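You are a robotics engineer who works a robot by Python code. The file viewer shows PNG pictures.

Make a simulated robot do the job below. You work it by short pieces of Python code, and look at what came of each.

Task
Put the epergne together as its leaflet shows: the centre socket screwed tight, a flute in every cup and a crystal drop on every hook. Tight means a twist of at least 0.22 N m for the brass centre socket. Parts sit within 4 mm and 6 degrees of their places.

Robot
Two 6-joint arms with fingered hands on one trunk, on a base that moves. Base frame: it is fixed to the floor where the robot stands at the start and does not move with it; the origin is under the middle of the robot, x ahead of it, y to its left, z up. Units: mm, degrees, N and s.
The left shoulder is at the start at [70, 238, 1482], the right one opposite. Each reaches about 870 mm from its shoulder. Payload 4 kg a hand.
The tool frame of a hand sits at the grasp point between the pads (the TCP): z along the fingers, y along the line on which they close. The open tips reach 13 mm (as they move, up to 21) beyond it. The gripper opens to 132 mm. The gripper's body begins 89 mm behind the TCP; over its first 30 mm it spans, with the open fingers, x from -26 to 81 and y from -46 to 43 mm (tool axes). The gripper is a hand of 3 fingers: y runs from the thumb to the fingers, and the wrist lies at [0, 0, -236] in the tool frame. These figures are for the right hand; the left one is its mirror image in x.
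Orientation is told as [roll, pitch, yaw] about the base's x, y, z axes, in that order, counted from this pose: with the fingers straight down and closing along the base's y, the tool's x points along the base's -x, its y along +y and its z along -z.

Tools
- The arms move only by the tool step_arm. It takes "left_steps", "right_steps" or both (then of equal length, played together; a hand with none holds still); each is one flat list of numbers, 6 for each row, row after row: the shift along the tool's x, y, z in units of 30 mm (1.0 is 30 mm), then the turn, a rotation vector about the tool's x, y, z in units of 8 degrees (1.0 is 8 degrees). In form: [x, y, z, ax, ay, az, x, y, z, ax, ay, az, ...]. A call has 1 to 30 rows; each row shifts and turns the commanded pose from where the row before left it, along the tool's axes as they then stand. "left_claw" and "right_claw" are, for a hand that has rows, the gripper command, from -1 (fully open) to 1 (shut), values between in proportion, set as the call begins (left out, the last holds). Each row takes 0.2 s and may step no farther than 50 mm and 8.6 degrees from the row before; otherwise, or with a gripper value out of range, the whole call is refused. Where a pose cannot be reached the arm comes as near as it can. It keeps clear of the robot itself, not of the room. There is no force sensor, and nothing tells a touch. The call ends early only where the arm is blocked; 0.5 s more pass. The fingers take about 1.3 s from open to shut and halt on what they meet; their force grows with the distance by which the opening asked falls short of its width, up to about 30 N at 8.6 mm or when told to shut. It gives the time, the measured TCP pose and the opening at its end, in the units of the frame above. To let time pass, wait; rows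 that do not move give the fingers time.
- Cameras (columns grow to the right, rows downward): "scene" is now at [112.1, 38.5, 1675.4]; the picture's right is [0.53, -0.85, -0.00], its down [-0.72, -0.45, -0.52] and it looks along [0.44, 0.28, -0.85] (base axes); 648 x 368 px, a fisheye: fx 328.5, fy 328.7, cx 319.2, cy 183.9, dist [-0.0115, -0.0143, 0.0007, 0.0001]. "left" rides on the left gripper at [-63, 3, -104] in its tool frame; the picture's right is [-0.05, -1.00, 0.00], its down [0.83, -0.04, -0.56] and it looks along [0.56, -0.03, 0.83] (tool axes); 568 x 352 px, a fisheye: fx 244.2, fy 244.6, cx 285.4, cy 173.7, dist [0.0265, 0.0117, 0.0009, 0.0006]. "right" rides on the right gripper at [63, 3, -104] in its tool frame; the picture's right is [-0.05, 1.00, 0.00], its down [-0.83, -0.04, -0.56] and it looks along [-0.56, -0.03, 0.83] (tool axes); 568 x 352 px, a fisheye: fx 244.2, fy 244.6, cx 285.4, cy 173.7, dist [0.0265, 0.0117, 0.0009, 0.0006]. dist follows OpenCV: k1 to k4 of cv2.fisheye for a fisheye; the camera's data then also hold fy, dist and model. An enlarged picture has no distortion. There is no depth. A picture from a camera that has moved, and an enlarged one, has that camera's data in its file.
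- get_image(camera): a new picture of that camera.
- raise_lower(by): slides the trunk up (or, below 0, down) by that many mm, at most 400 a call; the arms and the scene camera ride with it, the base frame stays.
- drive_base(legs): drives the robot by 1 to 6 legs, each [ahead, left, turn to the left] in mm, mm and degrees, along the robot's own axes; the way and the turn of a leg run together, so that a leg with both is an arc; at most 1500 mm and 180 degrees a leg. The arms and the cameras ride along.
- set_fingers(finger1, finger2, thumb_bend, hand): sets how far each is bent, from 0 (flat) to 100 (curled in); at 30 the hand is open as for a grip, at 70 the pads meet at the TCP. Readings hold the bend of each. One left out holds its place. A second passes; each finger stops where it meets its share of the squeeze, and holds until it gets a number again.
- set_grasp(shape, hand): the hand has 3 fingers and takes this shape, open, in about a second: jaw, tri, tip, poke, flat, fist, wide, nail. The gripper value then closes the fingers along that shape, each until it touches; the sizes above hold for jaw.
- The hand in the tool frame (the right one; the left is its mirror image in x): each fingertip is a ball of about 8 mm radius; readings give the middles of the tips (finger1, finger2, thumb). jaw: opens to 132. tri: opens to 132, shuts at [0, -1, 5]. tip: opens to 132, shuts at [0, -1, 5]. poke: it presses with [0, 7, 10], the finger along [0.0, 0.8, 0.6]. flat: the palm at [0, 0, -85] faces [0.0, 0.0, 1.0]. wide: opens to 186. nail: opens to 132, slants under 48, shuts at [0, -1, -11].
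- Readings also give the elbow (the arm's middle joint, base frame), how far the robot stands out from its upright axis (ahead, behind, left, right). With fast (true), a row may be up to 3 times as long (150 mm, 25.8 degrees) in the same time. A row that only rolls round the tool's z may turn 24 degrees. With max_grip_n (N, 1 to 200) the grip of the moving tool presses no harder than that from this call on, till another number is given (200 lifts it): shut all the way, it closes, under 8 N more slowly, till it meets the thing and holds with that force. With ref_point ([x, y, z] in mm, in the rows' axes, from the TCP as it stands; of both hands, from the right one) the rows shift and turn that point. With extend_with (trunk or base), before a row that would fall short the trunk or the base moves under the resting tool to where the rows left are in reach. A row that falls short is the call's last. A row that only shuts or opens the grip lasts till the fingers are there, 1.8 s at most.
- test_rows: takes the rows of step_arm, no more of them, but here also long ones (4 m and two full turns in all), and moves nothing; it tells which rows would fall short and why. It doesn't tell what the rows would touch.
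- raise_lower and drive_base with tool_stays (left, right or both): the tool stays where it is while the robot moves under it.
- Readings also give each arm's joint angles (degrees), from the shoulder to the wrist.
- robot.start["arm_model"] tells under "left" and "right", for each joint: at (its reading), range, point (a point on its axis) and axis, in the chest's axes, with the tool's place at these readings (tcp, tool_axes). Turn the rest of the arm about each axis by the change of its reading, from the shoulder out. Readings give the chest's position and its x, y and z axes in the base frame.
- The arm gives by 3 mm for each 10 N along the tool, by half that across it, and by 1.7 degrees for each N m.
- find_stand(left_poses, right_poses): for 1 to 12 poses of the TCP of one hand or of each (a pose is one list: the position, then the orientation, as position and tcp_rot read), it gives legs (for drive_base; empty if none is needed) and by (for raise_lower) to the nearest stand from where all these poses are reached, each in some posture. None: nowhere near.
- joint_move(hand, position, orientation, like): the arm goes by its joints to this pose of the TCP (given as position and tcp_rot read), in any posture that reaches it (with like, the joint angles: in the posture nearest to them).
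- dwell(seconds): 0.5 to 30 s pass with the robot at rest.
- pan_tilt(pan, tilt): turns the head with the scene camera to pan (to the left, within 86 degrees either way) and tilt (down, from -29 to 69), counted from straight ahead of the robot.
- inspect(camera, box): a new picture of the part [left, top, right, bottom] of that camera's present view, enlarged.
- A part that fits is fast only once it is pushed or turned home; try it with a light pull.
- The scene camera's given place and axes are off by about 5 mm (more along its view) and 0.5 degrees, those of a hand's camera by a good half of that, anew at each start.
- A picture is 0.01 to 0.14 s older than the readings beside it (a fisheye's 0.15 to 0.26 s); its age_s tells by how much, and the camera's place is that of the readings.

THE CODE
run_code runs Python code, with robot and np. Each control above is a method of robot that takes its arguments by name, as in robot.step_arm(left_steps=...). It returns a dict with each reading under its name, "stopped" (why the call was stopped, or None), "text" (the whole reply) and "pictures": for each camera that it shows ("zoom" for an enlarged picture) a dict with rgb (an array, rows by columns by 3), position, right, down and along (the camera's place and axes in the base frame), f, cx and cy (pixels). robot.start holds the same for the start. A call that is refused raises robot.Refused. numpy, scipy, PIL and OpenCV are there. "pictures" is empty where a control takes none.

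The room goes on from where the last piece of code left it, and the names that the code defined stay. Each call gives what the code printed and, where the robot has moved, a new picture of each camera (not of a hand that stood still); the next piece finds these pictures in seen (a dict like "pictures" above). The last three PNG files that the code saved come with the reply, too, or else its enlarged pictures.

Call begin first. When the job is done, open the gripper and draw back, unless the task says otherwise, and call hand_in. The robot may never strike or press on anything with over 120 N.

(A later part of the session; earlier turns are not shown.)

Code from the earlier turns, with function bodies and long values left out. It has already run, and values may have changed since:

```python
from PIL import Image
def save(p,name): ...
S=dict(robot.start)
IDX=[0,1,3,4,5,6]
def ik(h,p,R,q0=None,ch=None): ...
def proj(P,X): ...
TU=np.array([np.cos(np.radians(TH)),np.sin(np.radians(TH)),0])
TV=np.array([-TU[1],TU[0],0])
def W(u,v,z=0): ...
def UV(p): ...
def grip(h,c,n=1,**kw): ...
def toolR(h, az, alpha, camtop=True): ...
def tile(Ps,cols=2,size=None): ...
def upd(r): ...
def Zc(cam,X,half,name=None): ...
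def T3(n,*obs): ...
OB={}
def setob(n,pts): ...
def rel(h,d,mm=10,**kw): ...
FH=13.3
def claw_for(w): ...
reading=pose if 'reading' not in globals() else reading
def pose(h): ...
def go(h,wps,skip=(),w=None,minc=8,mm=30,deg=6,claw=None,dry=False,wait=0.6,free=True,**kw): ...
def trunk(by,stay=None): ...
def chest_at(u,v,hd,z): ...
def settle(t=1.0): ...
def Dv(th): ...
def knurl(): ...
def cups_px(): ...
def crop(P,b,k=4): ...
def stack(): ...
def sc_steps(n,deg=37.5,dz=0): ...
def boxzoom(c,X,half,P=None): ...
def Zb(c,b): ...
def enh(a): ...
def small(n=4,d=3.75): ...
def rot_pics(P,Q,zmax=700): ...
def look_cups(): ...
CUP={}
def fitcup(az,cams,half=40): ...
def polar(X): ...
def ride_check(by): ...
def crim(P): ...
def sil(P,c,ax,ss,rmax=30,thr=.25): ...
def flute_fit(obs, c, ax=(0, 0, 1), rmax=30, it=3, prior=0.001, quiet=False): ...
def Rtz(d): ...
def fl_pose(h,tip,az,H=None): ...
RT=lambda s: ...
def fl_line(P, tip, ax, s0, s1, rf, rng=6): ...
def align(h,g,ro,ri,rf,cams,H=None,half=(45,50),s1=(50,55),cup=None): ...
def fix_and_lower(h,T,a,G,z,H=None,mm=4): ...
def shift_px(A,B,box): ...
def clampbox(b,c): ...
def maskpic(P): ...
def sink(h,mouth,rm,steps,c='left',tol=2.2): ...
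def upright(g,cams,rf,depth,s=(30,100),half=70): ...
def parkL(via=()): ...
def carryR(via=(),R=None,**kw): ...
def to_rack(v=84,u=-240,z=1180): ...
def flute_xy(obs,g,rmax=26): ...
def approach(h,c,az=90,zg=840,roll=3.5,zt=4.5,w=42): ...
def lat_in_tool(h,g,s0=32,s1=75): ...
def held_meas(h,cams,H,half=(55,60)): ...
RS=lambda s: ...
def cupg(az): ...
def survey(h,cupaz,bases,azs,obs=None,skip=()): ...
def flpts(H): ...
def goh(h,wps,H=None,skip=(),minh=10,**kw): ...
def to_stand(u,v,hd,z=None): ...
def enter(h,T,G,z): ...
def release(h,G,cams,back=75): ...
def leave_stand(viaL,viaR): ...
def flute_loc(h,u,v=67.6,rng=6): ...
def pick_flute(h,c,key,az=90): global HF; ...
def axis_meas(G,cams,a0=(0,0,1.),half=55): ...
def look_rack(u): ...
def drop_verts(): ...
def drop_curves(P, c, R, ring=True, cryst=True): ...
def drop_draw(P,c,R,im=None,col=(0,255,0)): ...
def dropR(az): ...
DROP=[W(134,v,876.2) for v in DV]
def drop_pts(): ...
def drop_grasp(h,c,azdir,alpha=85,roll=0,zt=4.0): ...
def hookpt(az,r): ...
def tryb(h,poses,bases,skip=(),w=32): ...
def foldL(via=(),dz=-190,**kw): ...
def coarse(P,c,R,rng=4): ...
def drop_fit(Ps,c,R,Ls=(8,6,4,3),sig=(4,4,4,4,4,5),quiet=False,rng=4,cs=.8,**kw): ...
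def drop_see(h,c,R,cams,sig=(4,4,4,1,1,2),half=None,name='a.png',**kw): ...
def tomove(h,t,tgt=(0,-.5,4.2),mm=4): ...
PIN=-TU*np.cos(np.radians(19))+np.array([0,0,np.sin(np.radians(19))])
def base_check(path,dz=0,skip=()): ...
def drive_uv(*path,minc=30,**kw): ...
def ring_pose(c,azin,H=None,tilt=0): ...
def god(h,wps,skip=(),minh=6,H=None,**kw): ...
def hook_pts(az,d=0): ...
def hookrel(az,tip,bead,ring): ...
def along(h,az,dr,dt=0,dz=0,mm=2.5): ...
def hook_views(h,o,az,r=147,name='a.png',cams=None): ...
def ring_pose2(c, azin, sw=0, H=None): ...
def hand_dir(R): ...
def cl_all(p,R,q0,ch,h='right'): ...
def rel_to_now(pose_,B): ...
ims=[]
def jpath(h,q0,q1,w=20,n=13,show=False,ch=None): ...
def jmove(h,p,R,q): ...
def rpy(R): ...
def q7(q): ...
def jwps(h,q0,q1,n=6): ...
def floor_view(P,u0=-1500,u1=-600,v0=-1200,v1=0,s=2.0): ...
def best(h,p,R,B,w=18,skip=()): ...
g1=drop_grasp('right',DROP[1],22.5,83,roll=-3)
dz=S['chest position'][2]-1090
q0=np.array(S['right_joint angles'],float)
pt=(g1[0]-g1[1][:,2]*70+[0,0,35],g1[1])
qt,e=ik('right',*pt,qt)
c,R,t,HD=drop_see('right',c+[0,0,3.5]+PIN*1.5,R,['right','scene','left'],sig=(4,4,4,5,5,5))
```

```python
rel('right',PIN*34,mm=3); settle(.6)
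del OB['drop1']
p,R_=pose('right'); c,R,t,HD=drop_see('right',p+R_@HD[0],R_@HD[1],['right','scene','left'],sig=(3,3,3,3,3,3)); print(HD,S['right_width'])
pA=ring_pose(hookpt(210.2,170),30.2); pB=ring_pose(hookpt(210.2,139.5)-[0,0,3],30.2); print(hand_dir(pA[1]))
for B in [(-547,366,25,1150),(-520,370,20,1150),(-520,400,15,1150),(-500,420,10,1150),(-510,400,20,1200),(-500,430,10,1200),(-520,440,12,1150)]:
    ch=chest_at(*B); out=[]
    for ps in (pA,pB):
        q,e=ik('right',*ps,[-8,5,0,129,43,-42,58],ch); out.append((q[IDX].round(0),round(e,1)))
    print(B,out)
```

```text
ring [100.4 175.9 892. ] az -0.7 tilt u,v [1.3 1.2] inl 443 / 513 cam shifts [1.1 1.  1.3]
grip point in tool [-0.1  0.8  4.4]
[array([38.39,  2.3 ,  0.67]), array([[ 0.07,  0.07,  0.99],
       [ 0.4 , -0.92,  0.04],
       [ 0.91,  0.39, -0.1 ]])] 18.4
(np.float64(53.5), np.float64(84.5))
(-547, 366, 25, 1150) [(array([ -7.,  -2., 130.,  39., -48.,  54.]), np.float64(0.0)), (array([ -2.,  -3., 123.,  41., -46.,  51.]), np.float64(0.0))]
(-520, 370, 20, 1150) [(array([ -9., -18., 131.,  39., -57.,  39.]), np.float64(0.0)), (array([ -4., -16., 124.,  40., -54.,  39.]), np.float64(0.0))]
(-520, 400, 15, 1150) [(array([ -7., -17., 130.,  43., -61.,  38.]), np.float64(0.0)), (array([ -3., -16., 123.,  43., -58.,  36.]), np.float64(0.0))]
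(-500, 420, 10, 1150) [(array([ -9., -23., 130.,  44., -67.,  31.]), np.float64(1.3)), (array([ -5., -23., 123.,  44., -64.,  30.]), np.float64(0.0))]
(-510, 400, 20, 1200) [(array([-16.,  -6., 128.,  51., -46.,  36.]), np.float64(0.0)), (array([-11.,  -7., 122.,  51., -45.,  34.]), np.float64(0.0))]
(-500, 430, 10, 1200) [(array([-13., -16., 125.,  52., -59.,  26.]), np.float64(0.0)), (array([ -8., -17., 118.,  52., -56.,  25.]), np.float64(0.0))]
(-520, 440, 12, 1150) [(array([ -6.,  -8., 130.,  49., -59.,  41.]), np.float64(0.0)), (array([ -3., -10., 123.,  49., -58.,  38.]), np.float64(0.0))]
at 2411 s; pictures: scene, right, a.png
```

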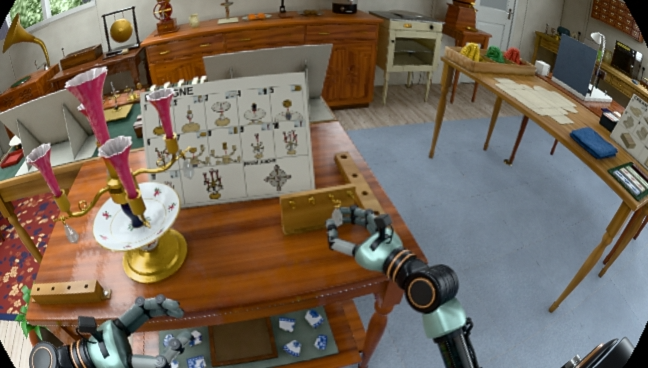

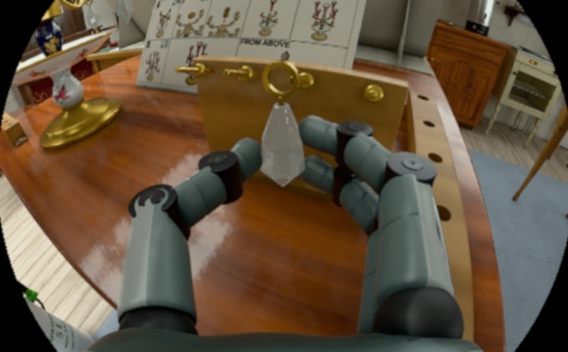

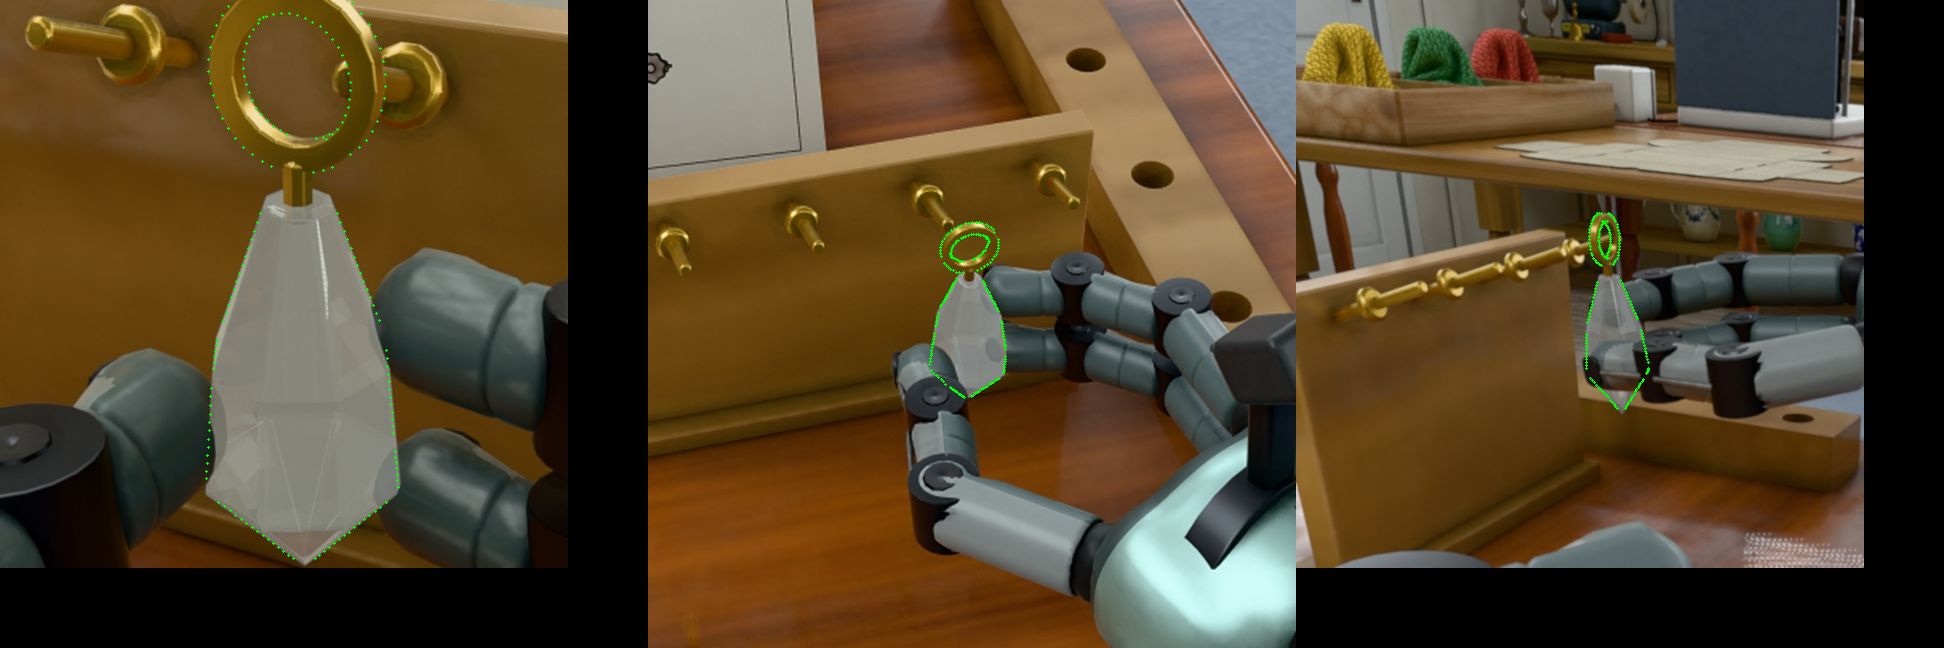

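```python
B21=(-514,408,26.5,1160)
p,R_=pose('right'); pc=rel_to_now(ring_pose(W(15,410,1010),36),B21); print(UV(pc[0]),hand_dir(pc[1]))
god('right',[(p-TU*22+[0,0,15],None),(p-TU*50+[0,0,45],None),pc])
dz=1160-S['chest position'][2]
assert ride_check(dz)>30
trunk(dz)
drive_uv((-490,400,15),(-514,408,26.5))
upd(robot.pan_tilt(pan=-12,tilt=35)); settle(.5)
print(S['right_joint angles'],UV(pose('left')[0]))
go('left',[(W(-58,650,960),toolR('left',FH-60,95))],w=34,dry=True)
```

```text
[-10.46 116.04 900.79] (np.float64(33.3), np.float64(84.5))
held clearance [(19.4, 'droprack'), (53.1, 'table'), (86.3, 'fluterack')]
sim right: n=10 ikerr 20.3 dq 61 qend [-29.  66. 137. -31. -10. 172.] j1min 8.0 [(19.8, 'droprack', 'ftip'), (44.2, 'fluterack', 'fbase'), (55.3, 'table', 'bracket')]
Traceback (most recent call last):
  File "code428", line 3, in <module>
    god('right',[(p-TU*22+[0,0,15],None),(p-TU*50+[0,0,45],None),pc])
    ~~~^^^^^^^^^^^^^^^^^^^^^^^^^^^^^^^^^^^^^^^^^^^^^^^^^^^^^^^^^^^^^^
  File "code343", line 7, in god
    return go(h,wps,w=18,deg=4,mm=kw.pop('mm',20),**kw)
  File "code57", line 26, in go
    if e>3 or c<minc or dq>35: raise RuntimeError('path refused by my check')
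                               ^^^^^^^^^^^^^^^^^^^^^^^^^^^^^^^^^^^^^^^^^^^^^^
RuntimeError: path refused by my check
at 2411 s; pictures: none, as the robot has not moved
```

```python
for tg,az in (((-20,455,1005),34),((-10,445,1005),42),((-25,465,1005),38),((-10,455,1005),48)):
    pc=rel_to_now(ring_pose(W(*tg),az),B21); print(tg,az,UV(pc[0]),hand_dir(pc[1]))
    go('right',[(p-TU*22+[0,0,15],None),pc],w=18,deg=4,mm=20,dry=True)
```

```text
(-20, 455, 1005) 34 [-22.25 171.98 895.79] (np.float64(31.3), np.float64(84.5))
sim right: n=7 ikerr 0.0 dq 14 qend [-28.  42. 143.  31. -20.  94.] j1min 8.0 [(19.8, 'droprack', 'ftip'), (44.2, 'fluterack', 'fbase'), (55.3, 'table', 'bracket')]
(-10, 445, 1005) 42 [-17.39 158.04 895.79] (np.float64(39.3), np.float64(84.5))
sim right: n=7 ikerr 0.0 dq 54 qend [-29.  65. 137.   9.  -3. 131.] j1min 8.0 [(19.8, 'droprack', 'ftip'), (44.2, 'fluterack', 'fbase'), (55.3, 'table', 'bracket')]
(-25, 465, 1005) 38 [-22.24 182.87 895.79] (np.float64(35.3), np.float64(84.5))
sim right: n=7 ikerr 0.0 dq 9 qend [-26.  42. 141.  46. -21.  80.] j1min 8.0 [(19.8, 'droprack', 'ftip'), (44.2, 'fluterack', 'fbase'), (55.3, 'table', 'bracket')]
(-10, 455, 1005) 48 [-12.76 166.64 895.79] (np.float64(45.3), np.float64(84.5))
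sim right: n=8 ikerr 0.0 dq 25 qend [-23.  59. 133. 104. -12.  36.] j1min 8.0 [(19.8, 'droprack', 'ftip'), (44.2, 'fluterack', 'fbase'), (55.3, 'table', 'bracket')]
at 2411 s; pictures: none, as the robot has not moved
```

```python
pc=rel_to_now(ring_pose(W(-20,463,1005),38),B21)
god('right',[(p-TU*22+[0,0,15],None),pc],mm=12)
dz=1160-S['chest position'][2]
assert ride_check(dz)>30
trunk(dz)
drive_uv((-505,400,15),(-516,405,26),minc=22)
upd(robot.pan_tilt(pan=-12,tilt=35)); settle(.5)
print(S['right_joint angles'],UV(pose('left')[0]),UV(pose('right')[0]))
go('left',[(W(-58,650,960),toolR('left',FH-60,95))],w=34,dry=True)
```

```text
held clearance [(19.4, 'droprack'), (53.1, 'table'), (86.3, 'fluterack')]
sim right: n=12 ikerr 0.0 dq 6 qend [-25.  43. 141.  46. -19.  82.] j1min 8.0 [(18.5, 'droprack', 'ftip'), (42.0, 'fluterack', 'fbase'), (51.9, 'table', 'bracket')]
right at [-19.03 178.16 896.  ] err [-0.2 -0.8  0.2] 0.2 w 18.3
left (68.8, 'mnt2', 'fbase')
right (95.3, 'table', 'ftip')
chest z 1160.6 L [-100.26  474.39  970.5 ] R [-17.56 177.4  968.2 ]
{'left': (67.6, 'mnt2', 'fbase'), 'right': (41.6, 'mnt2', 'ftip')}
base [-509.78  404.22] 25.8 t 2420.2
[-25.7, 45.7, 0.0, 140.8, 43.4, -18.0, 85.7] [-226.61  686.24  970.2 ] [-22.83 453.31 967.3 ]
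sim left: n=6 ikerr 0.0 dq 17 qend [ 17.   4.  92.  97. -84.  19.] j1min 4.0 [(86.3, 'd120', 'fbase'), (90.9, 'mnt1', 'fbase'), (100.5, 'dish', 'ftip')]
at 2422 s; pictures: scene, right, left
```

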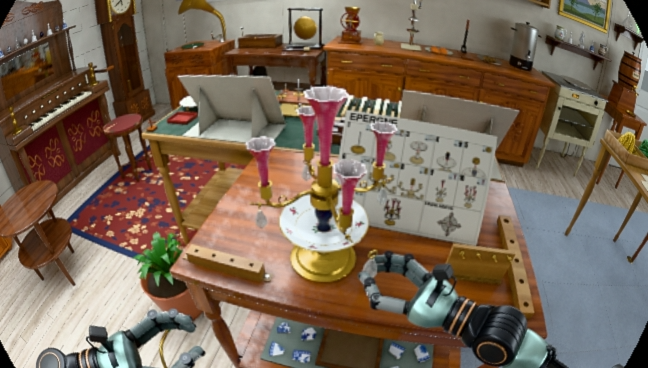

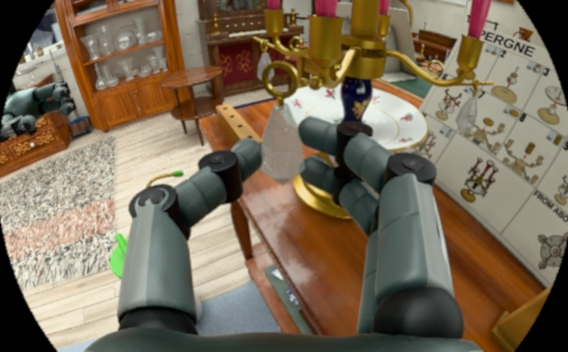

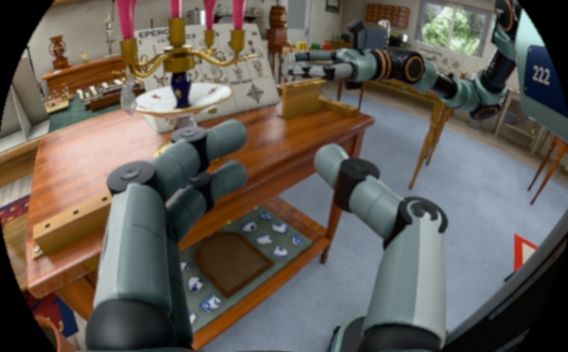

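```python
go('left',[(W(-62,655,960),toolR('left',FH-60,95))],w=34)
p,R_=pose('right'); c,R,t,HD=drop_see('right',p+R_@HD[0],R_@HD[1],['right','scene','left'],sig=(3,3,3,3,3,3),name='b.png'); print(HD,S['right_width'])
pA0=ring_pose(hookpt(210.2,184),31.5); pA=ring_pose(hookpt(210.2,169),30.2)
god('right',[pA0,pA],mm=6,minh=4)
settle(.5)
hk=hookpt(210.2,152); Zs=[Zc('right',hk,40),Zc('left',hk,30)]; save(tile(Zs,2),'a.png')
rg=reading('right'); cr=rg[0]+rg[1]@HD[0]
for Z in Zs: print(proj(Z,np.array([hookpt(210.2,155),hookpt(210.2,134.5),cr])).round(0))
```

```text
sim left: n=6 ikerr 0.0 dq 17 qend [ 17.   5.  92.  98. -84.  19.] j1min 5.0 [(91.2, 'd120', 'fbase'), (95.0, 'mnt1', 'fbase'), (105.8, 'dish', 'ftip')]
left at [-61.34 654.67 961.6 ] err [ 0.7 -0.2  1.6] 0.3 w 33.5
ring [ -20.2  456.6 1005.4] az 38.4 tilt u,v [-0.9 -0.3] inl 471 / 529 cam shifts [1.  1.1 0.7]
grip point in tool [0.  0.8 4.4]
[array([38.48,  1.78,  0.08]), array([[ 0.09,  0.07,  0.99],
       [ 0.39, -0.92,  0.02],
       [ 0.92,  0.38, -0.11]])] 18.0
held clearance [(10.5, 'mnt2'), (44.1, 'fl210'), (69.0, 'dish')]
sim right: n=8 ikerr 0.0 dq 8 qend [-18.   9. 138.  40. -41.  63.] j1min 9.0 [(18.1, 'mnt2', 'ftip'), (44.0, 'fl210', 'ftip'), (64.5, 'dish', 'ftip')]
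right at [  0.11 488.17 956.5 ] err [-1.   0.4  0.9] 0.2 w 18.0
[[265. 302.]
 [352. 302.]
 [167. 289.]]
[[306. 293.]
 [152. 338.]
 [418. 255.]]
at 2427 s; pictures: scene, right, left, b.png, a.png
```

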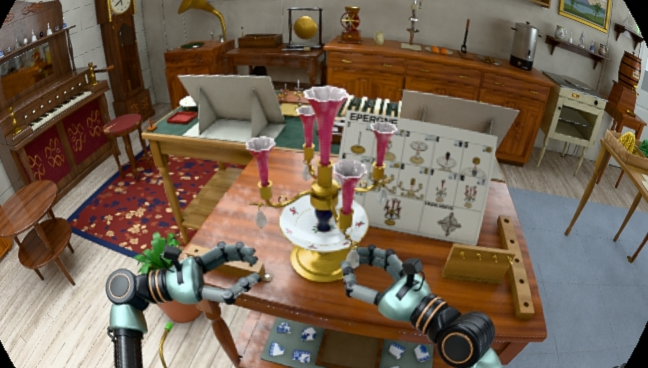

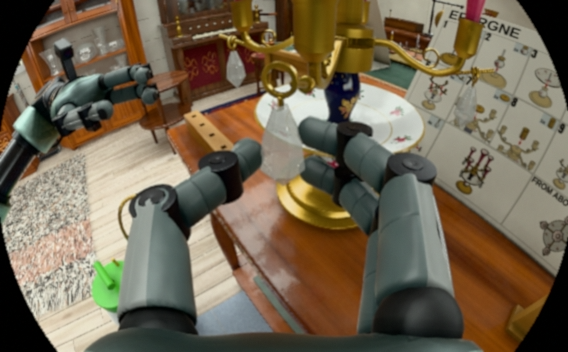

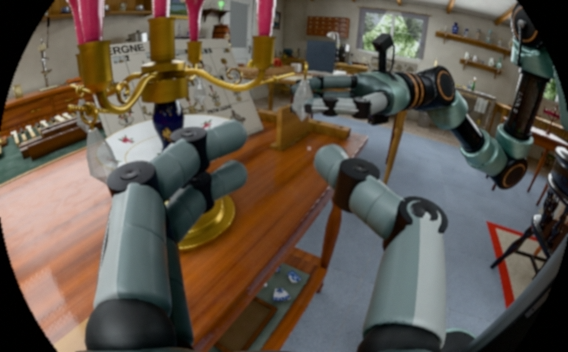

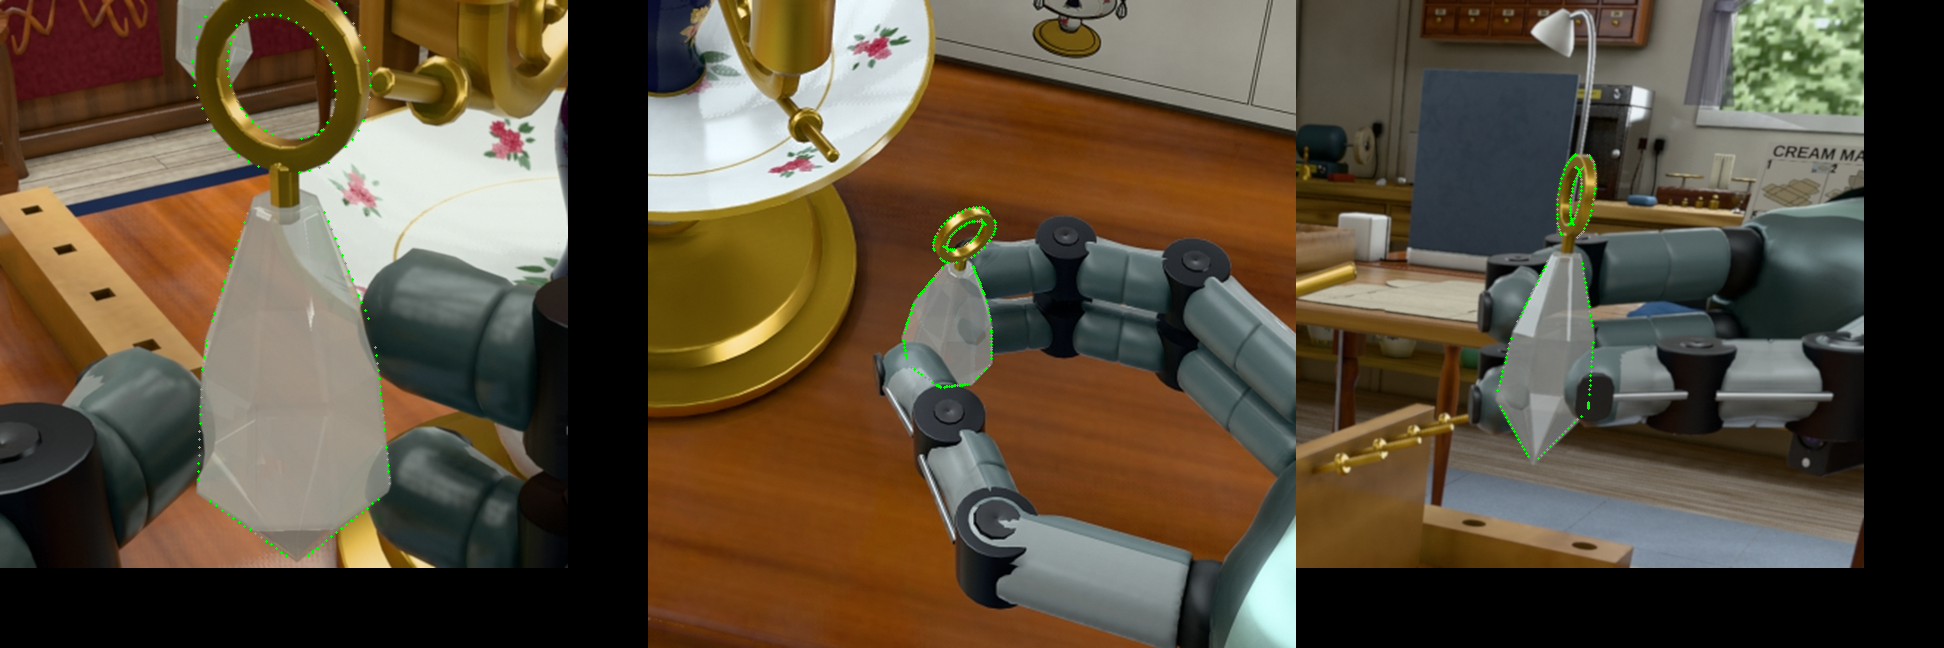

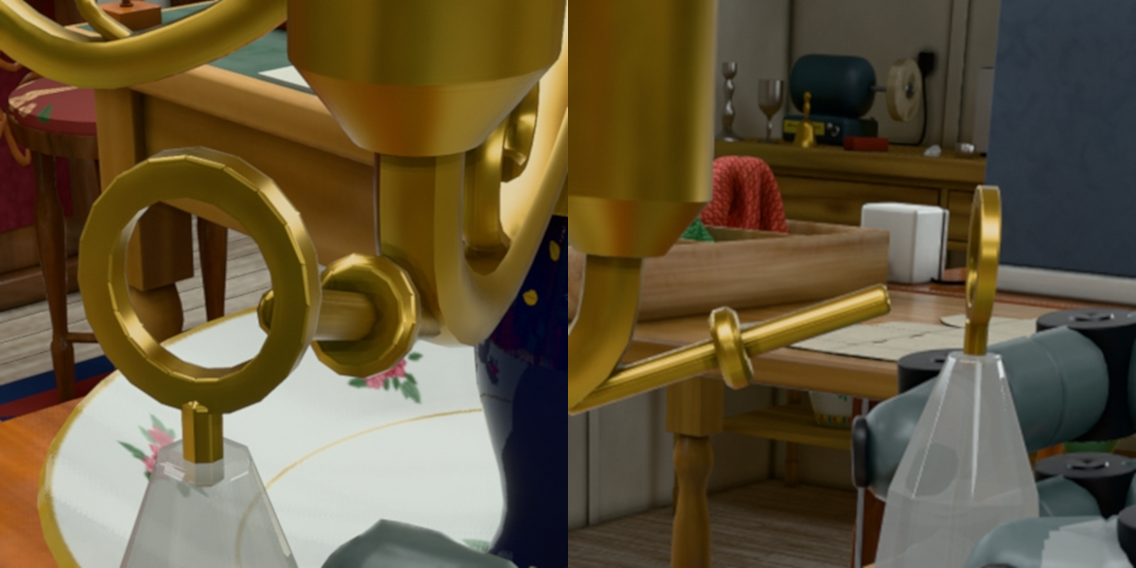

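```python
tip=T3('tip',(Zs[0],280,313),(Zs[1],885-568,299))
bead=T3('bead',(Zs[0],365,314),(Zs[1],731-568,348))
ring=T3('ring',(Zs[0],200,280),(Zs[1],983-568,254))
dr,dt,dz=hookrel(210.2,tip,bead,ring)
assert abs(dt)<5 and abs(dz)<5
along('right',210.2,4-dr,-dt,-dz-.3)
hk=hookpt(210.2,148); Zs=[Zc('right',hk,40),Zc('left',hk,30)]; save(tile(Zs,2),'a.png'); print(S['right_width'])
```

```text
tip [ 16.03 495.37 988.76] [0.4, 0.4]
bead [ 33.72 505.83 981.62] [0.5, 0.5]
ring [  4.78 489.63 995.06] [0.4, 0.4]
hook slope 19.1 az 210.6 len 21.8
ring-tip: radial 12.6 tangential -0.7 above the axis 2.1 | ring-bead radial 33.2
18.1
at 2429 s; pictures: scene, right, a.png
```

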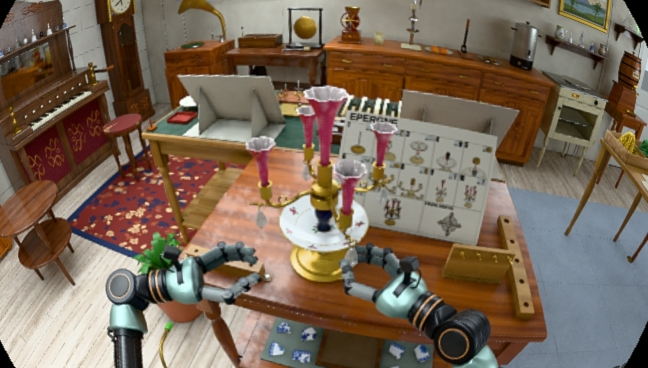

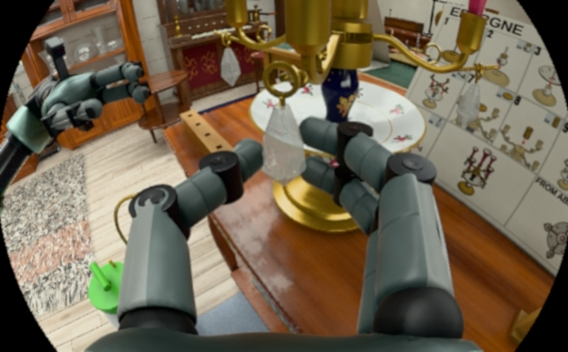

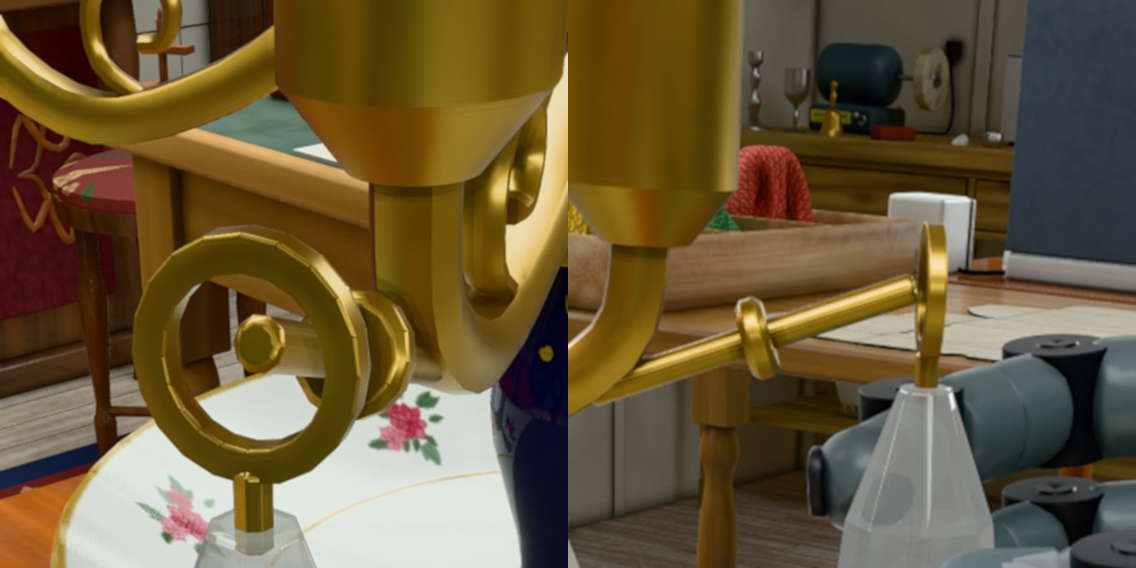

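```python
tip=T3('tip',(Zs[0],259,343),(Zs[1],912-568,289))
bead=T3('bead',(Zs[0],354,353),(Zs[1],758-568,338))
ring=T3('ring',(Zs[0],251,353),(Zs[1],931-568,291))
dr,dt,dz=hookrel(210.2,tip,bead,ring)
assert abs(dt)<2.5 and abs(dz)<2.5
along('right',210.2,-11,-dt,-dz-.5,mm=2)
hk=hookpt(210.2,144); Zs=[Zc('right',hk,40),Zc('left',hk,30)]; save(tile(Zs,2),'a.png'); print(S['right_width'])
```

```text
tip [ 15.75 495.07 987.84] [0.6, 0.6]
bead [ 33.19 505.73 980.68] [0.6, 0.6]
ring [ 13.78 493.39 987.83] [0.4, 0.4]
hook slope 19.3 az 211.4 len 21.7
ring-tip: radial 2.5 tangential 0.5 above the axis -0.8 | ring-bead radial 23.0
18.1
at 2432 s; pictures: scene, right, a.png
```

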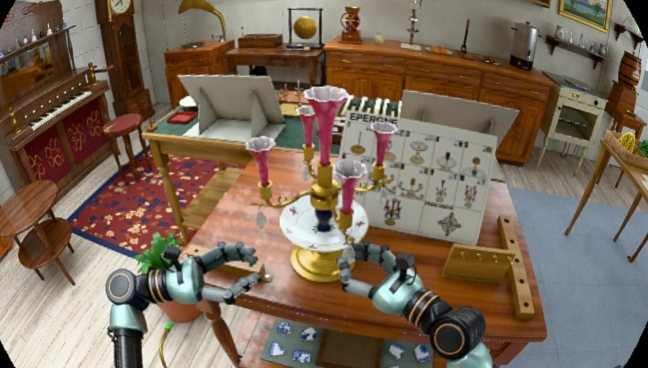

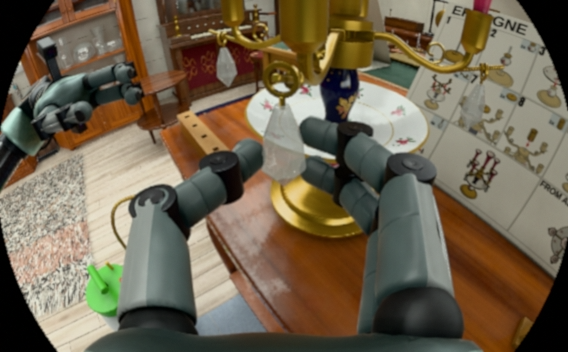

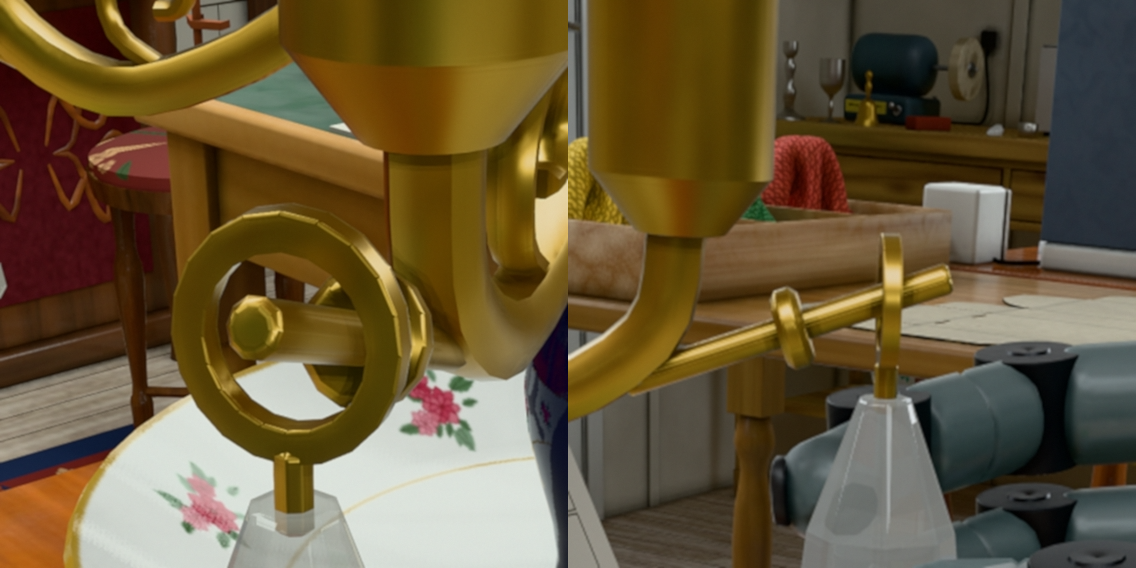

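```python
tip=T3('tip',(Zs[0],254,327),(Zs[1],949-568,279))
bead=T3('bead',(Zs[0],368,340),(Zs[1],793-568,327))
ring=T3('ring',(Zs[0],291,334),(Zs[1],889-568,300))
dr,dt,dz=hookrel(210.2,tip,bead,ring); rb_=(ring-bead)@Dv(210.2)
assert abs(dt)<2.5 and abs(dz)<2.5
along('right',210.2,-(rb_-5.3),-dt,-2.6-dz,mm=2)
hk=hookpt(210.2,141); Zs=[Zc('right',hk,40),Zc('left',hk,30)]; save(tile(Zs,2),'a.png'); print(S['right_width'])
```

```text
tip [ 16.48 493.64 988.35] [0.0, 0.0]
bead [ 34.17 504.42 981.09] [0.2, 0.2]
ring [ 22.81 498.53 985.37] [0.0, 0.0]
hook slope 19.3 az 211.4 len 21.9
ring-tip: radial -7.9 tangential -1.1 above the axis -0.4 | ring-bead radial 12.8
16.6
at 2434 s; pictures: scene, right, a.png
```

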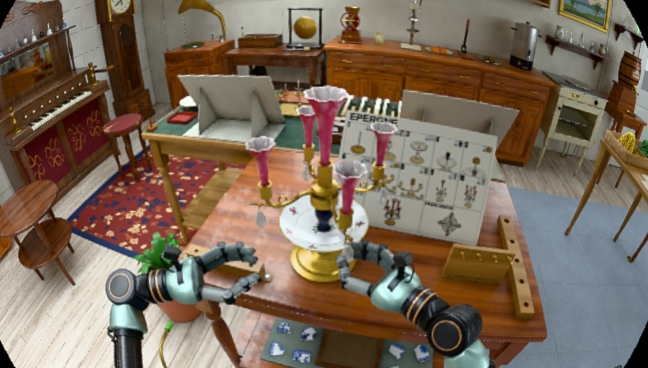

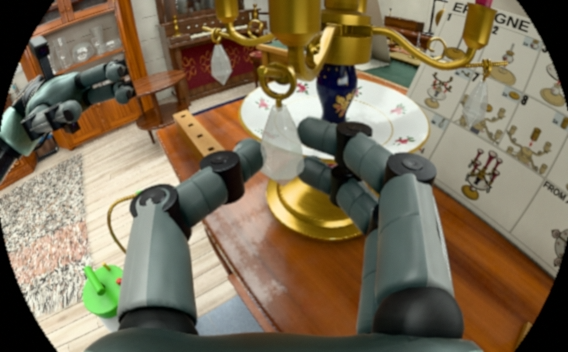

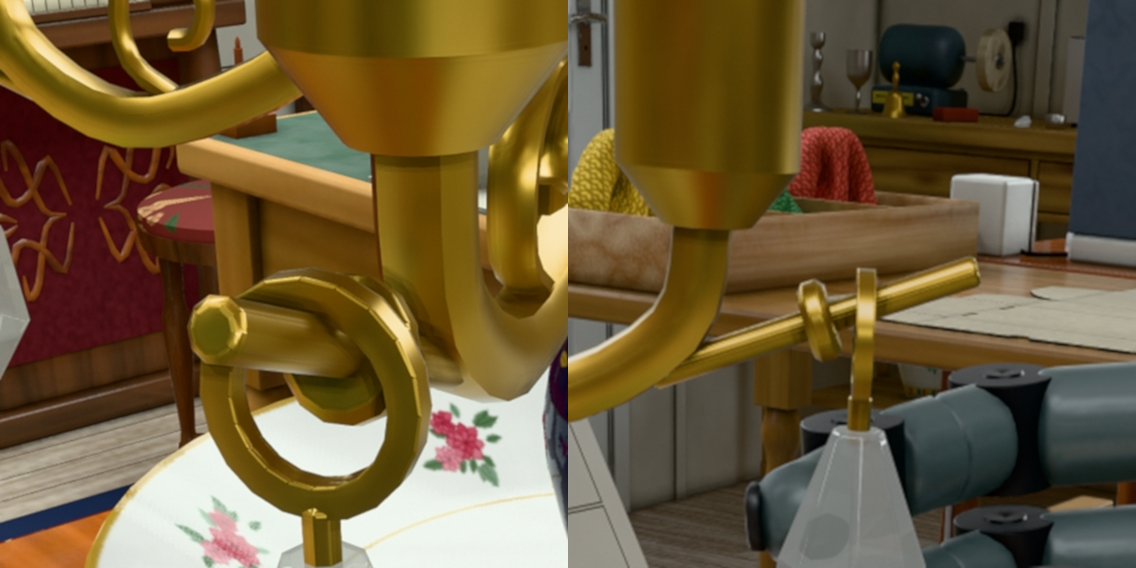

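```python
tip=T3('tip',(Zs[0],214,328),(Zs[1],976-568,272))
bead=T3('bead',(Zs[0],350,350),(Zs[1],819-568,320))
ring=T3('ring',(Zs[0],315,392),(Zs[1],864-568,334))
dr,dt,dz=hookrel(210.2,tip,bead,ring); rb_=(ring-bead)@Dv(210.2)
assert abs(dt)<2.5 and -4.6<dz<0 and rb_<8
along('right',210.2,-(rb_-4.8),-dt,-3.0-dz,mm=1)
grip('right',claw_for(24),n=4); grip('right',claw_for(34),n=4); settle(1.5)
p,R_=pose('right'); rel('right',-R_[:,2]*28,mm=5); settle(1)
c,R,t,_=drop_see('right',hookpt(210.2,138)-[0,0,5],dropR(30.2),['right','scene','left'],sig=(3,3,3,3,3,5))
setob('d210',drop_pts()@R.T+c)
```

```text
tip [ 16.08 494.55 988.24] [0.0, 0.0]
bead [ 33.89 505.22 981.03] [0.1, 0.1]
ring [ 28.54 502.29 979.77] [0.1, 0.1]
hook slope 19.1 az 210.9 len 22.0
ring-tip: radial -14.7 tangential -0.4 above the axis -3.6 | ring-bead radial 6.1
right width 22.5 bend [63.0, 63.0, 63.0] tips [[12.2, 19.2, 6.0], [-12.5, 19.8, 6.2], [0.7, -21.3, 4.0]]
right width 31.4 bend [60.0, 60.0, 60.0] tips [[12.3, 24.8, 5.7], [-12.5, 25.2, 6.6], [0.0, -26.1, 4.1]]
ring [ 30.9 504.5 978.4] az 29.5 tilt u,v [2.2 0.9] inl 463 / 503 cam shifts [0.3 0.7 0.9]
grip point in tool [-2.9  1.  32.7]
at 2443 s; pictures: scene, right, a.png
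```

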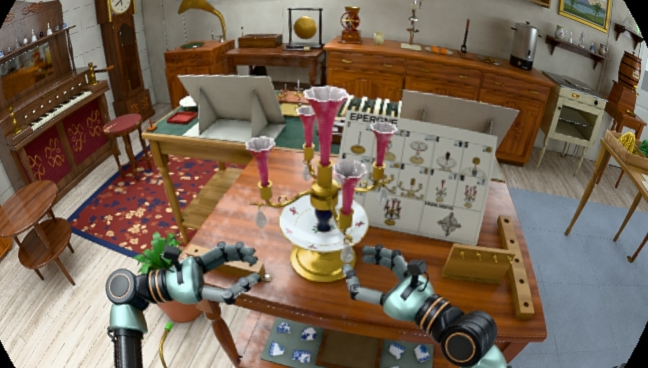

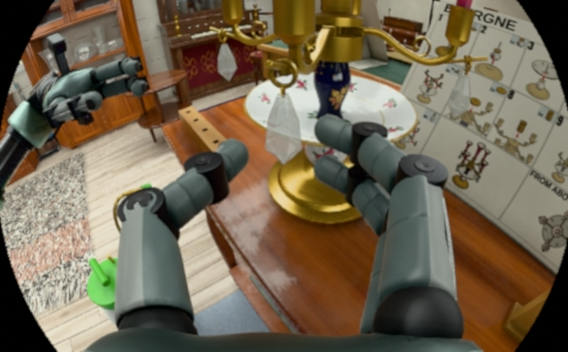

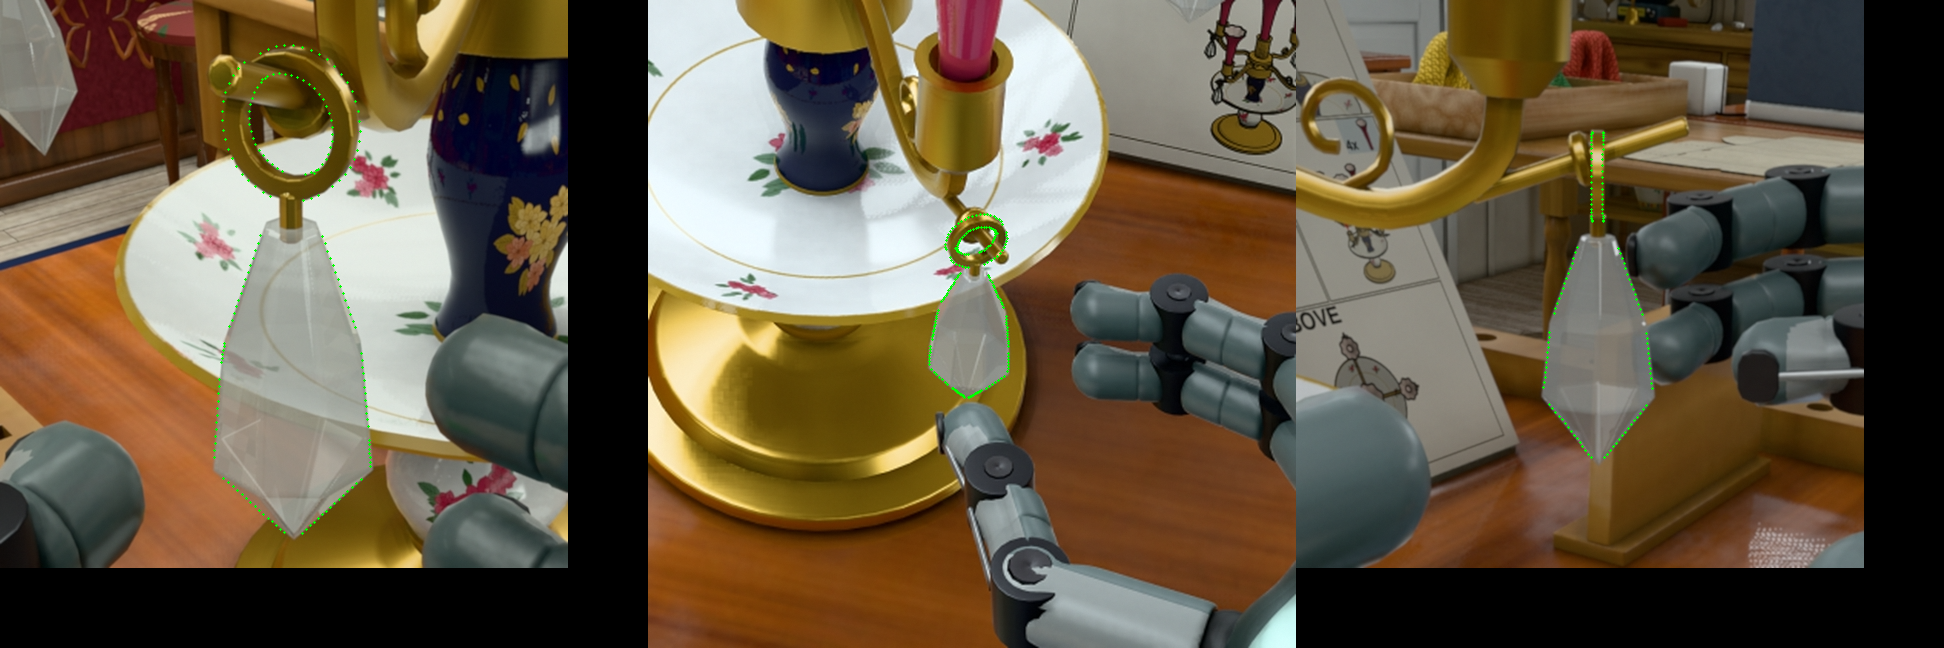

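```python
p,R_=pose('right')
pr=(W(110,330,1040),toolR('right',FH+80,97))
go('right',[(p-R_[:,2]*12-TV*8,None),(W(10,420,955),toolR('right',FH+68,86)),pr],w=32,mm=15,deg=4)
go('left',[(W(-85,705,1040),toolR('left',FH-32,97))],w=34)
settle(1)
ims=[]
for az in (30,120,210,300):
    print(az); 
    cams={30:['left','scene'],120:['left','scene','right'],210:['left','scene','right'],300:['scene','right']}[az]
    try:
        upright(np.array([*CUP[az][:2],1030]),cams,RS,26,(30,84),62); ims.append(np.array(Image.open('a.png')))
    except Exception as e: print('err',e)
save(tile(ims,1,size=1300),'b.png')
```

```text
sim right: n=17 ikerr 22.0 dq 73 qend [ -3.  65.  95. 164. -52.  -6.] j1min 16.0 [(24.6, 'd210', 'ttip'), (40.9, 'mnt2', 'ftip'), (59.8, 'fl210', 'ftip')]
Traceback (most recent call last):
  File "code436", line 3, in <module>
    go('right',[(p-R_[:,2]*12-TV*8,None),(W(10,420,955),toolR('right',FH+68,86)),pr],w=32,mm=15,deg=4)
    ~~^^^^^^^^^^^^^^^^^^^^^^^^^^^^^^^^^^^^^^^^^^^^^^^^^^^^^^^^^^^^^^^^^^^^^^^^^^^^^^^^^^^^^^^^^^^^^^^^
  File "code57", line 26, in go
    if e>3 or c<minc or dq>35: raise RuntimeError('path refused by my check')
                               ^^^^^^^^^^^^^^^^^^^^^^^^^^^^^^^^^^^^^^^^^^^^^^
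RuntimeError: path refused by my check
at 2443 s; pictures: none, as the robot has not moved
```

```python
print(S['right_joint angles'])
for mid,end in [(((0,440,955),72),((120,350,1010),92)),(((10,440,960),80),((150,360,1020),95)),(((0,445,950),75),((60,400,990),90))]:
    wp=[(p-R_[:,2]*6,None),(W(*mid[0]),toolR('right',FH+mid[1],86)),(W(*end[0]),toolR('right',FH+end[1],95))]
    go('right',wp,w=32,mm=15,deg=4,dry=True)
```

```text
[-18.3, 15.9, 0.0, 136.6, 41.8, -35.8, 66.3]
sim right: n=17 ikerr 0.0 dq 24 qend [ 11.  51.  83. 143. -71.   6.] j1min 16.0 [(21.1, 'd210', 'ftip'), (38.2, 'mnt2', 'ftip'), (41.2, 'droprack', 'wrist')]
sim right: n=20 ikerr 0.0 dq 16 qend [ 24.  44.  72. 134. -81.  10.] j1min 16.0 [(21.1, 'd210', 'ftip'), (38.2, 'mnt2', 'ftip'), (45.9, 'droprack', 'wrist')]
sim right: n=13 ikerr 0.0 dq 17 qend [ -1.  51. 101. 144. -56.   3.] j1min 16.0 [(21.1, 'd210', 'ftip'), (38.2, 'mnt2', 'ftip'), (40.5, 'droprack', 'wrist')]
at 2443 s; pictures: none, as the robot has not moved
```

```python
wp=[(p-R_[:,2]*6,None),(W(10,440,960),toolR('right',FH+80,86)),(W(150,360,1030),toolR('right',FH+95,97))]
go('right',wp,w=32,mm=12,deg=3)
go('left',[(W(-85,705,1040),toolR('left',FH-32,97))],w=34)
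settle(1)
ims=[]
for az in (30,120,210,300):
    print(az); 
    cams={30:['left','scene','right'],120:['left','scene','right'],210:['left','scene','right'],300:['left','scene','right']}[az]
    try:
        upright(np.array([*CUP[az][:2],1030]),cams,RS,26,(30,84),62); ims.append(np.array(Image.open('a.png')))
    except Exception as e: print('err',e)
save(tile(ims,1,size=1200),'b.png')
```

```text
sim right: n=25 ikerr 0.0 dq 13 qend [ 24.  44.  72. 136. -80.  10.] j1min 16.0 [(21.1, 'd210', 'ftip'), (38.2, 'mnt2', 'ftip'), (47.1, 'droprack', 'wrist')]
right at [ 151.02  358.06 1029.4 ] err [ 1.4 -1.7 -0.6] 0.4 w 31.4
sim left: n=5 ikerr 0.0 dq 7 qend [  3.  16. 123.  88. -52.  40.] j1min 4.0 [(103.3, 'd120', 'fmid'), (104.1, 'mnt1', 'fbase'), (119.3, 'fl120', 'ftip')]
left at [ -84.65  703.85 1039.3 ] err [ 0.6 -1.  -0.7] 0.2 w 33.5
30
left offset -0.2 slope 0.2 0.985
scene offset -0.8 slope 0.3 1
right offset 0.7 slope -0.5 1.03
tilt u,v [-0.5 -0.3]
120
left offset 1.9 slope -1.1 1.03
scene offset 0.5 slope -0.3 1.015
right offset -0.6 slope 0.2 0.985
tilt u,v [0.3 0.8]
210
left offset 2.1 slope 0.3 1
scene offset 1.1 slope 0.0 1.015
right offset -0.4 slope -0.5 0.985
tilt u,v [-0.5 -0. ]
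300
left offset -1.1 slope 0.1 0.985
scene offset -0.7 slope 0.8 0.985
right offset 2.1 slope 0.3 1
tilt u,v [ 0.3 -0.6]
at 2452 s; pictures: scene, right, left, a.png, b.png
```

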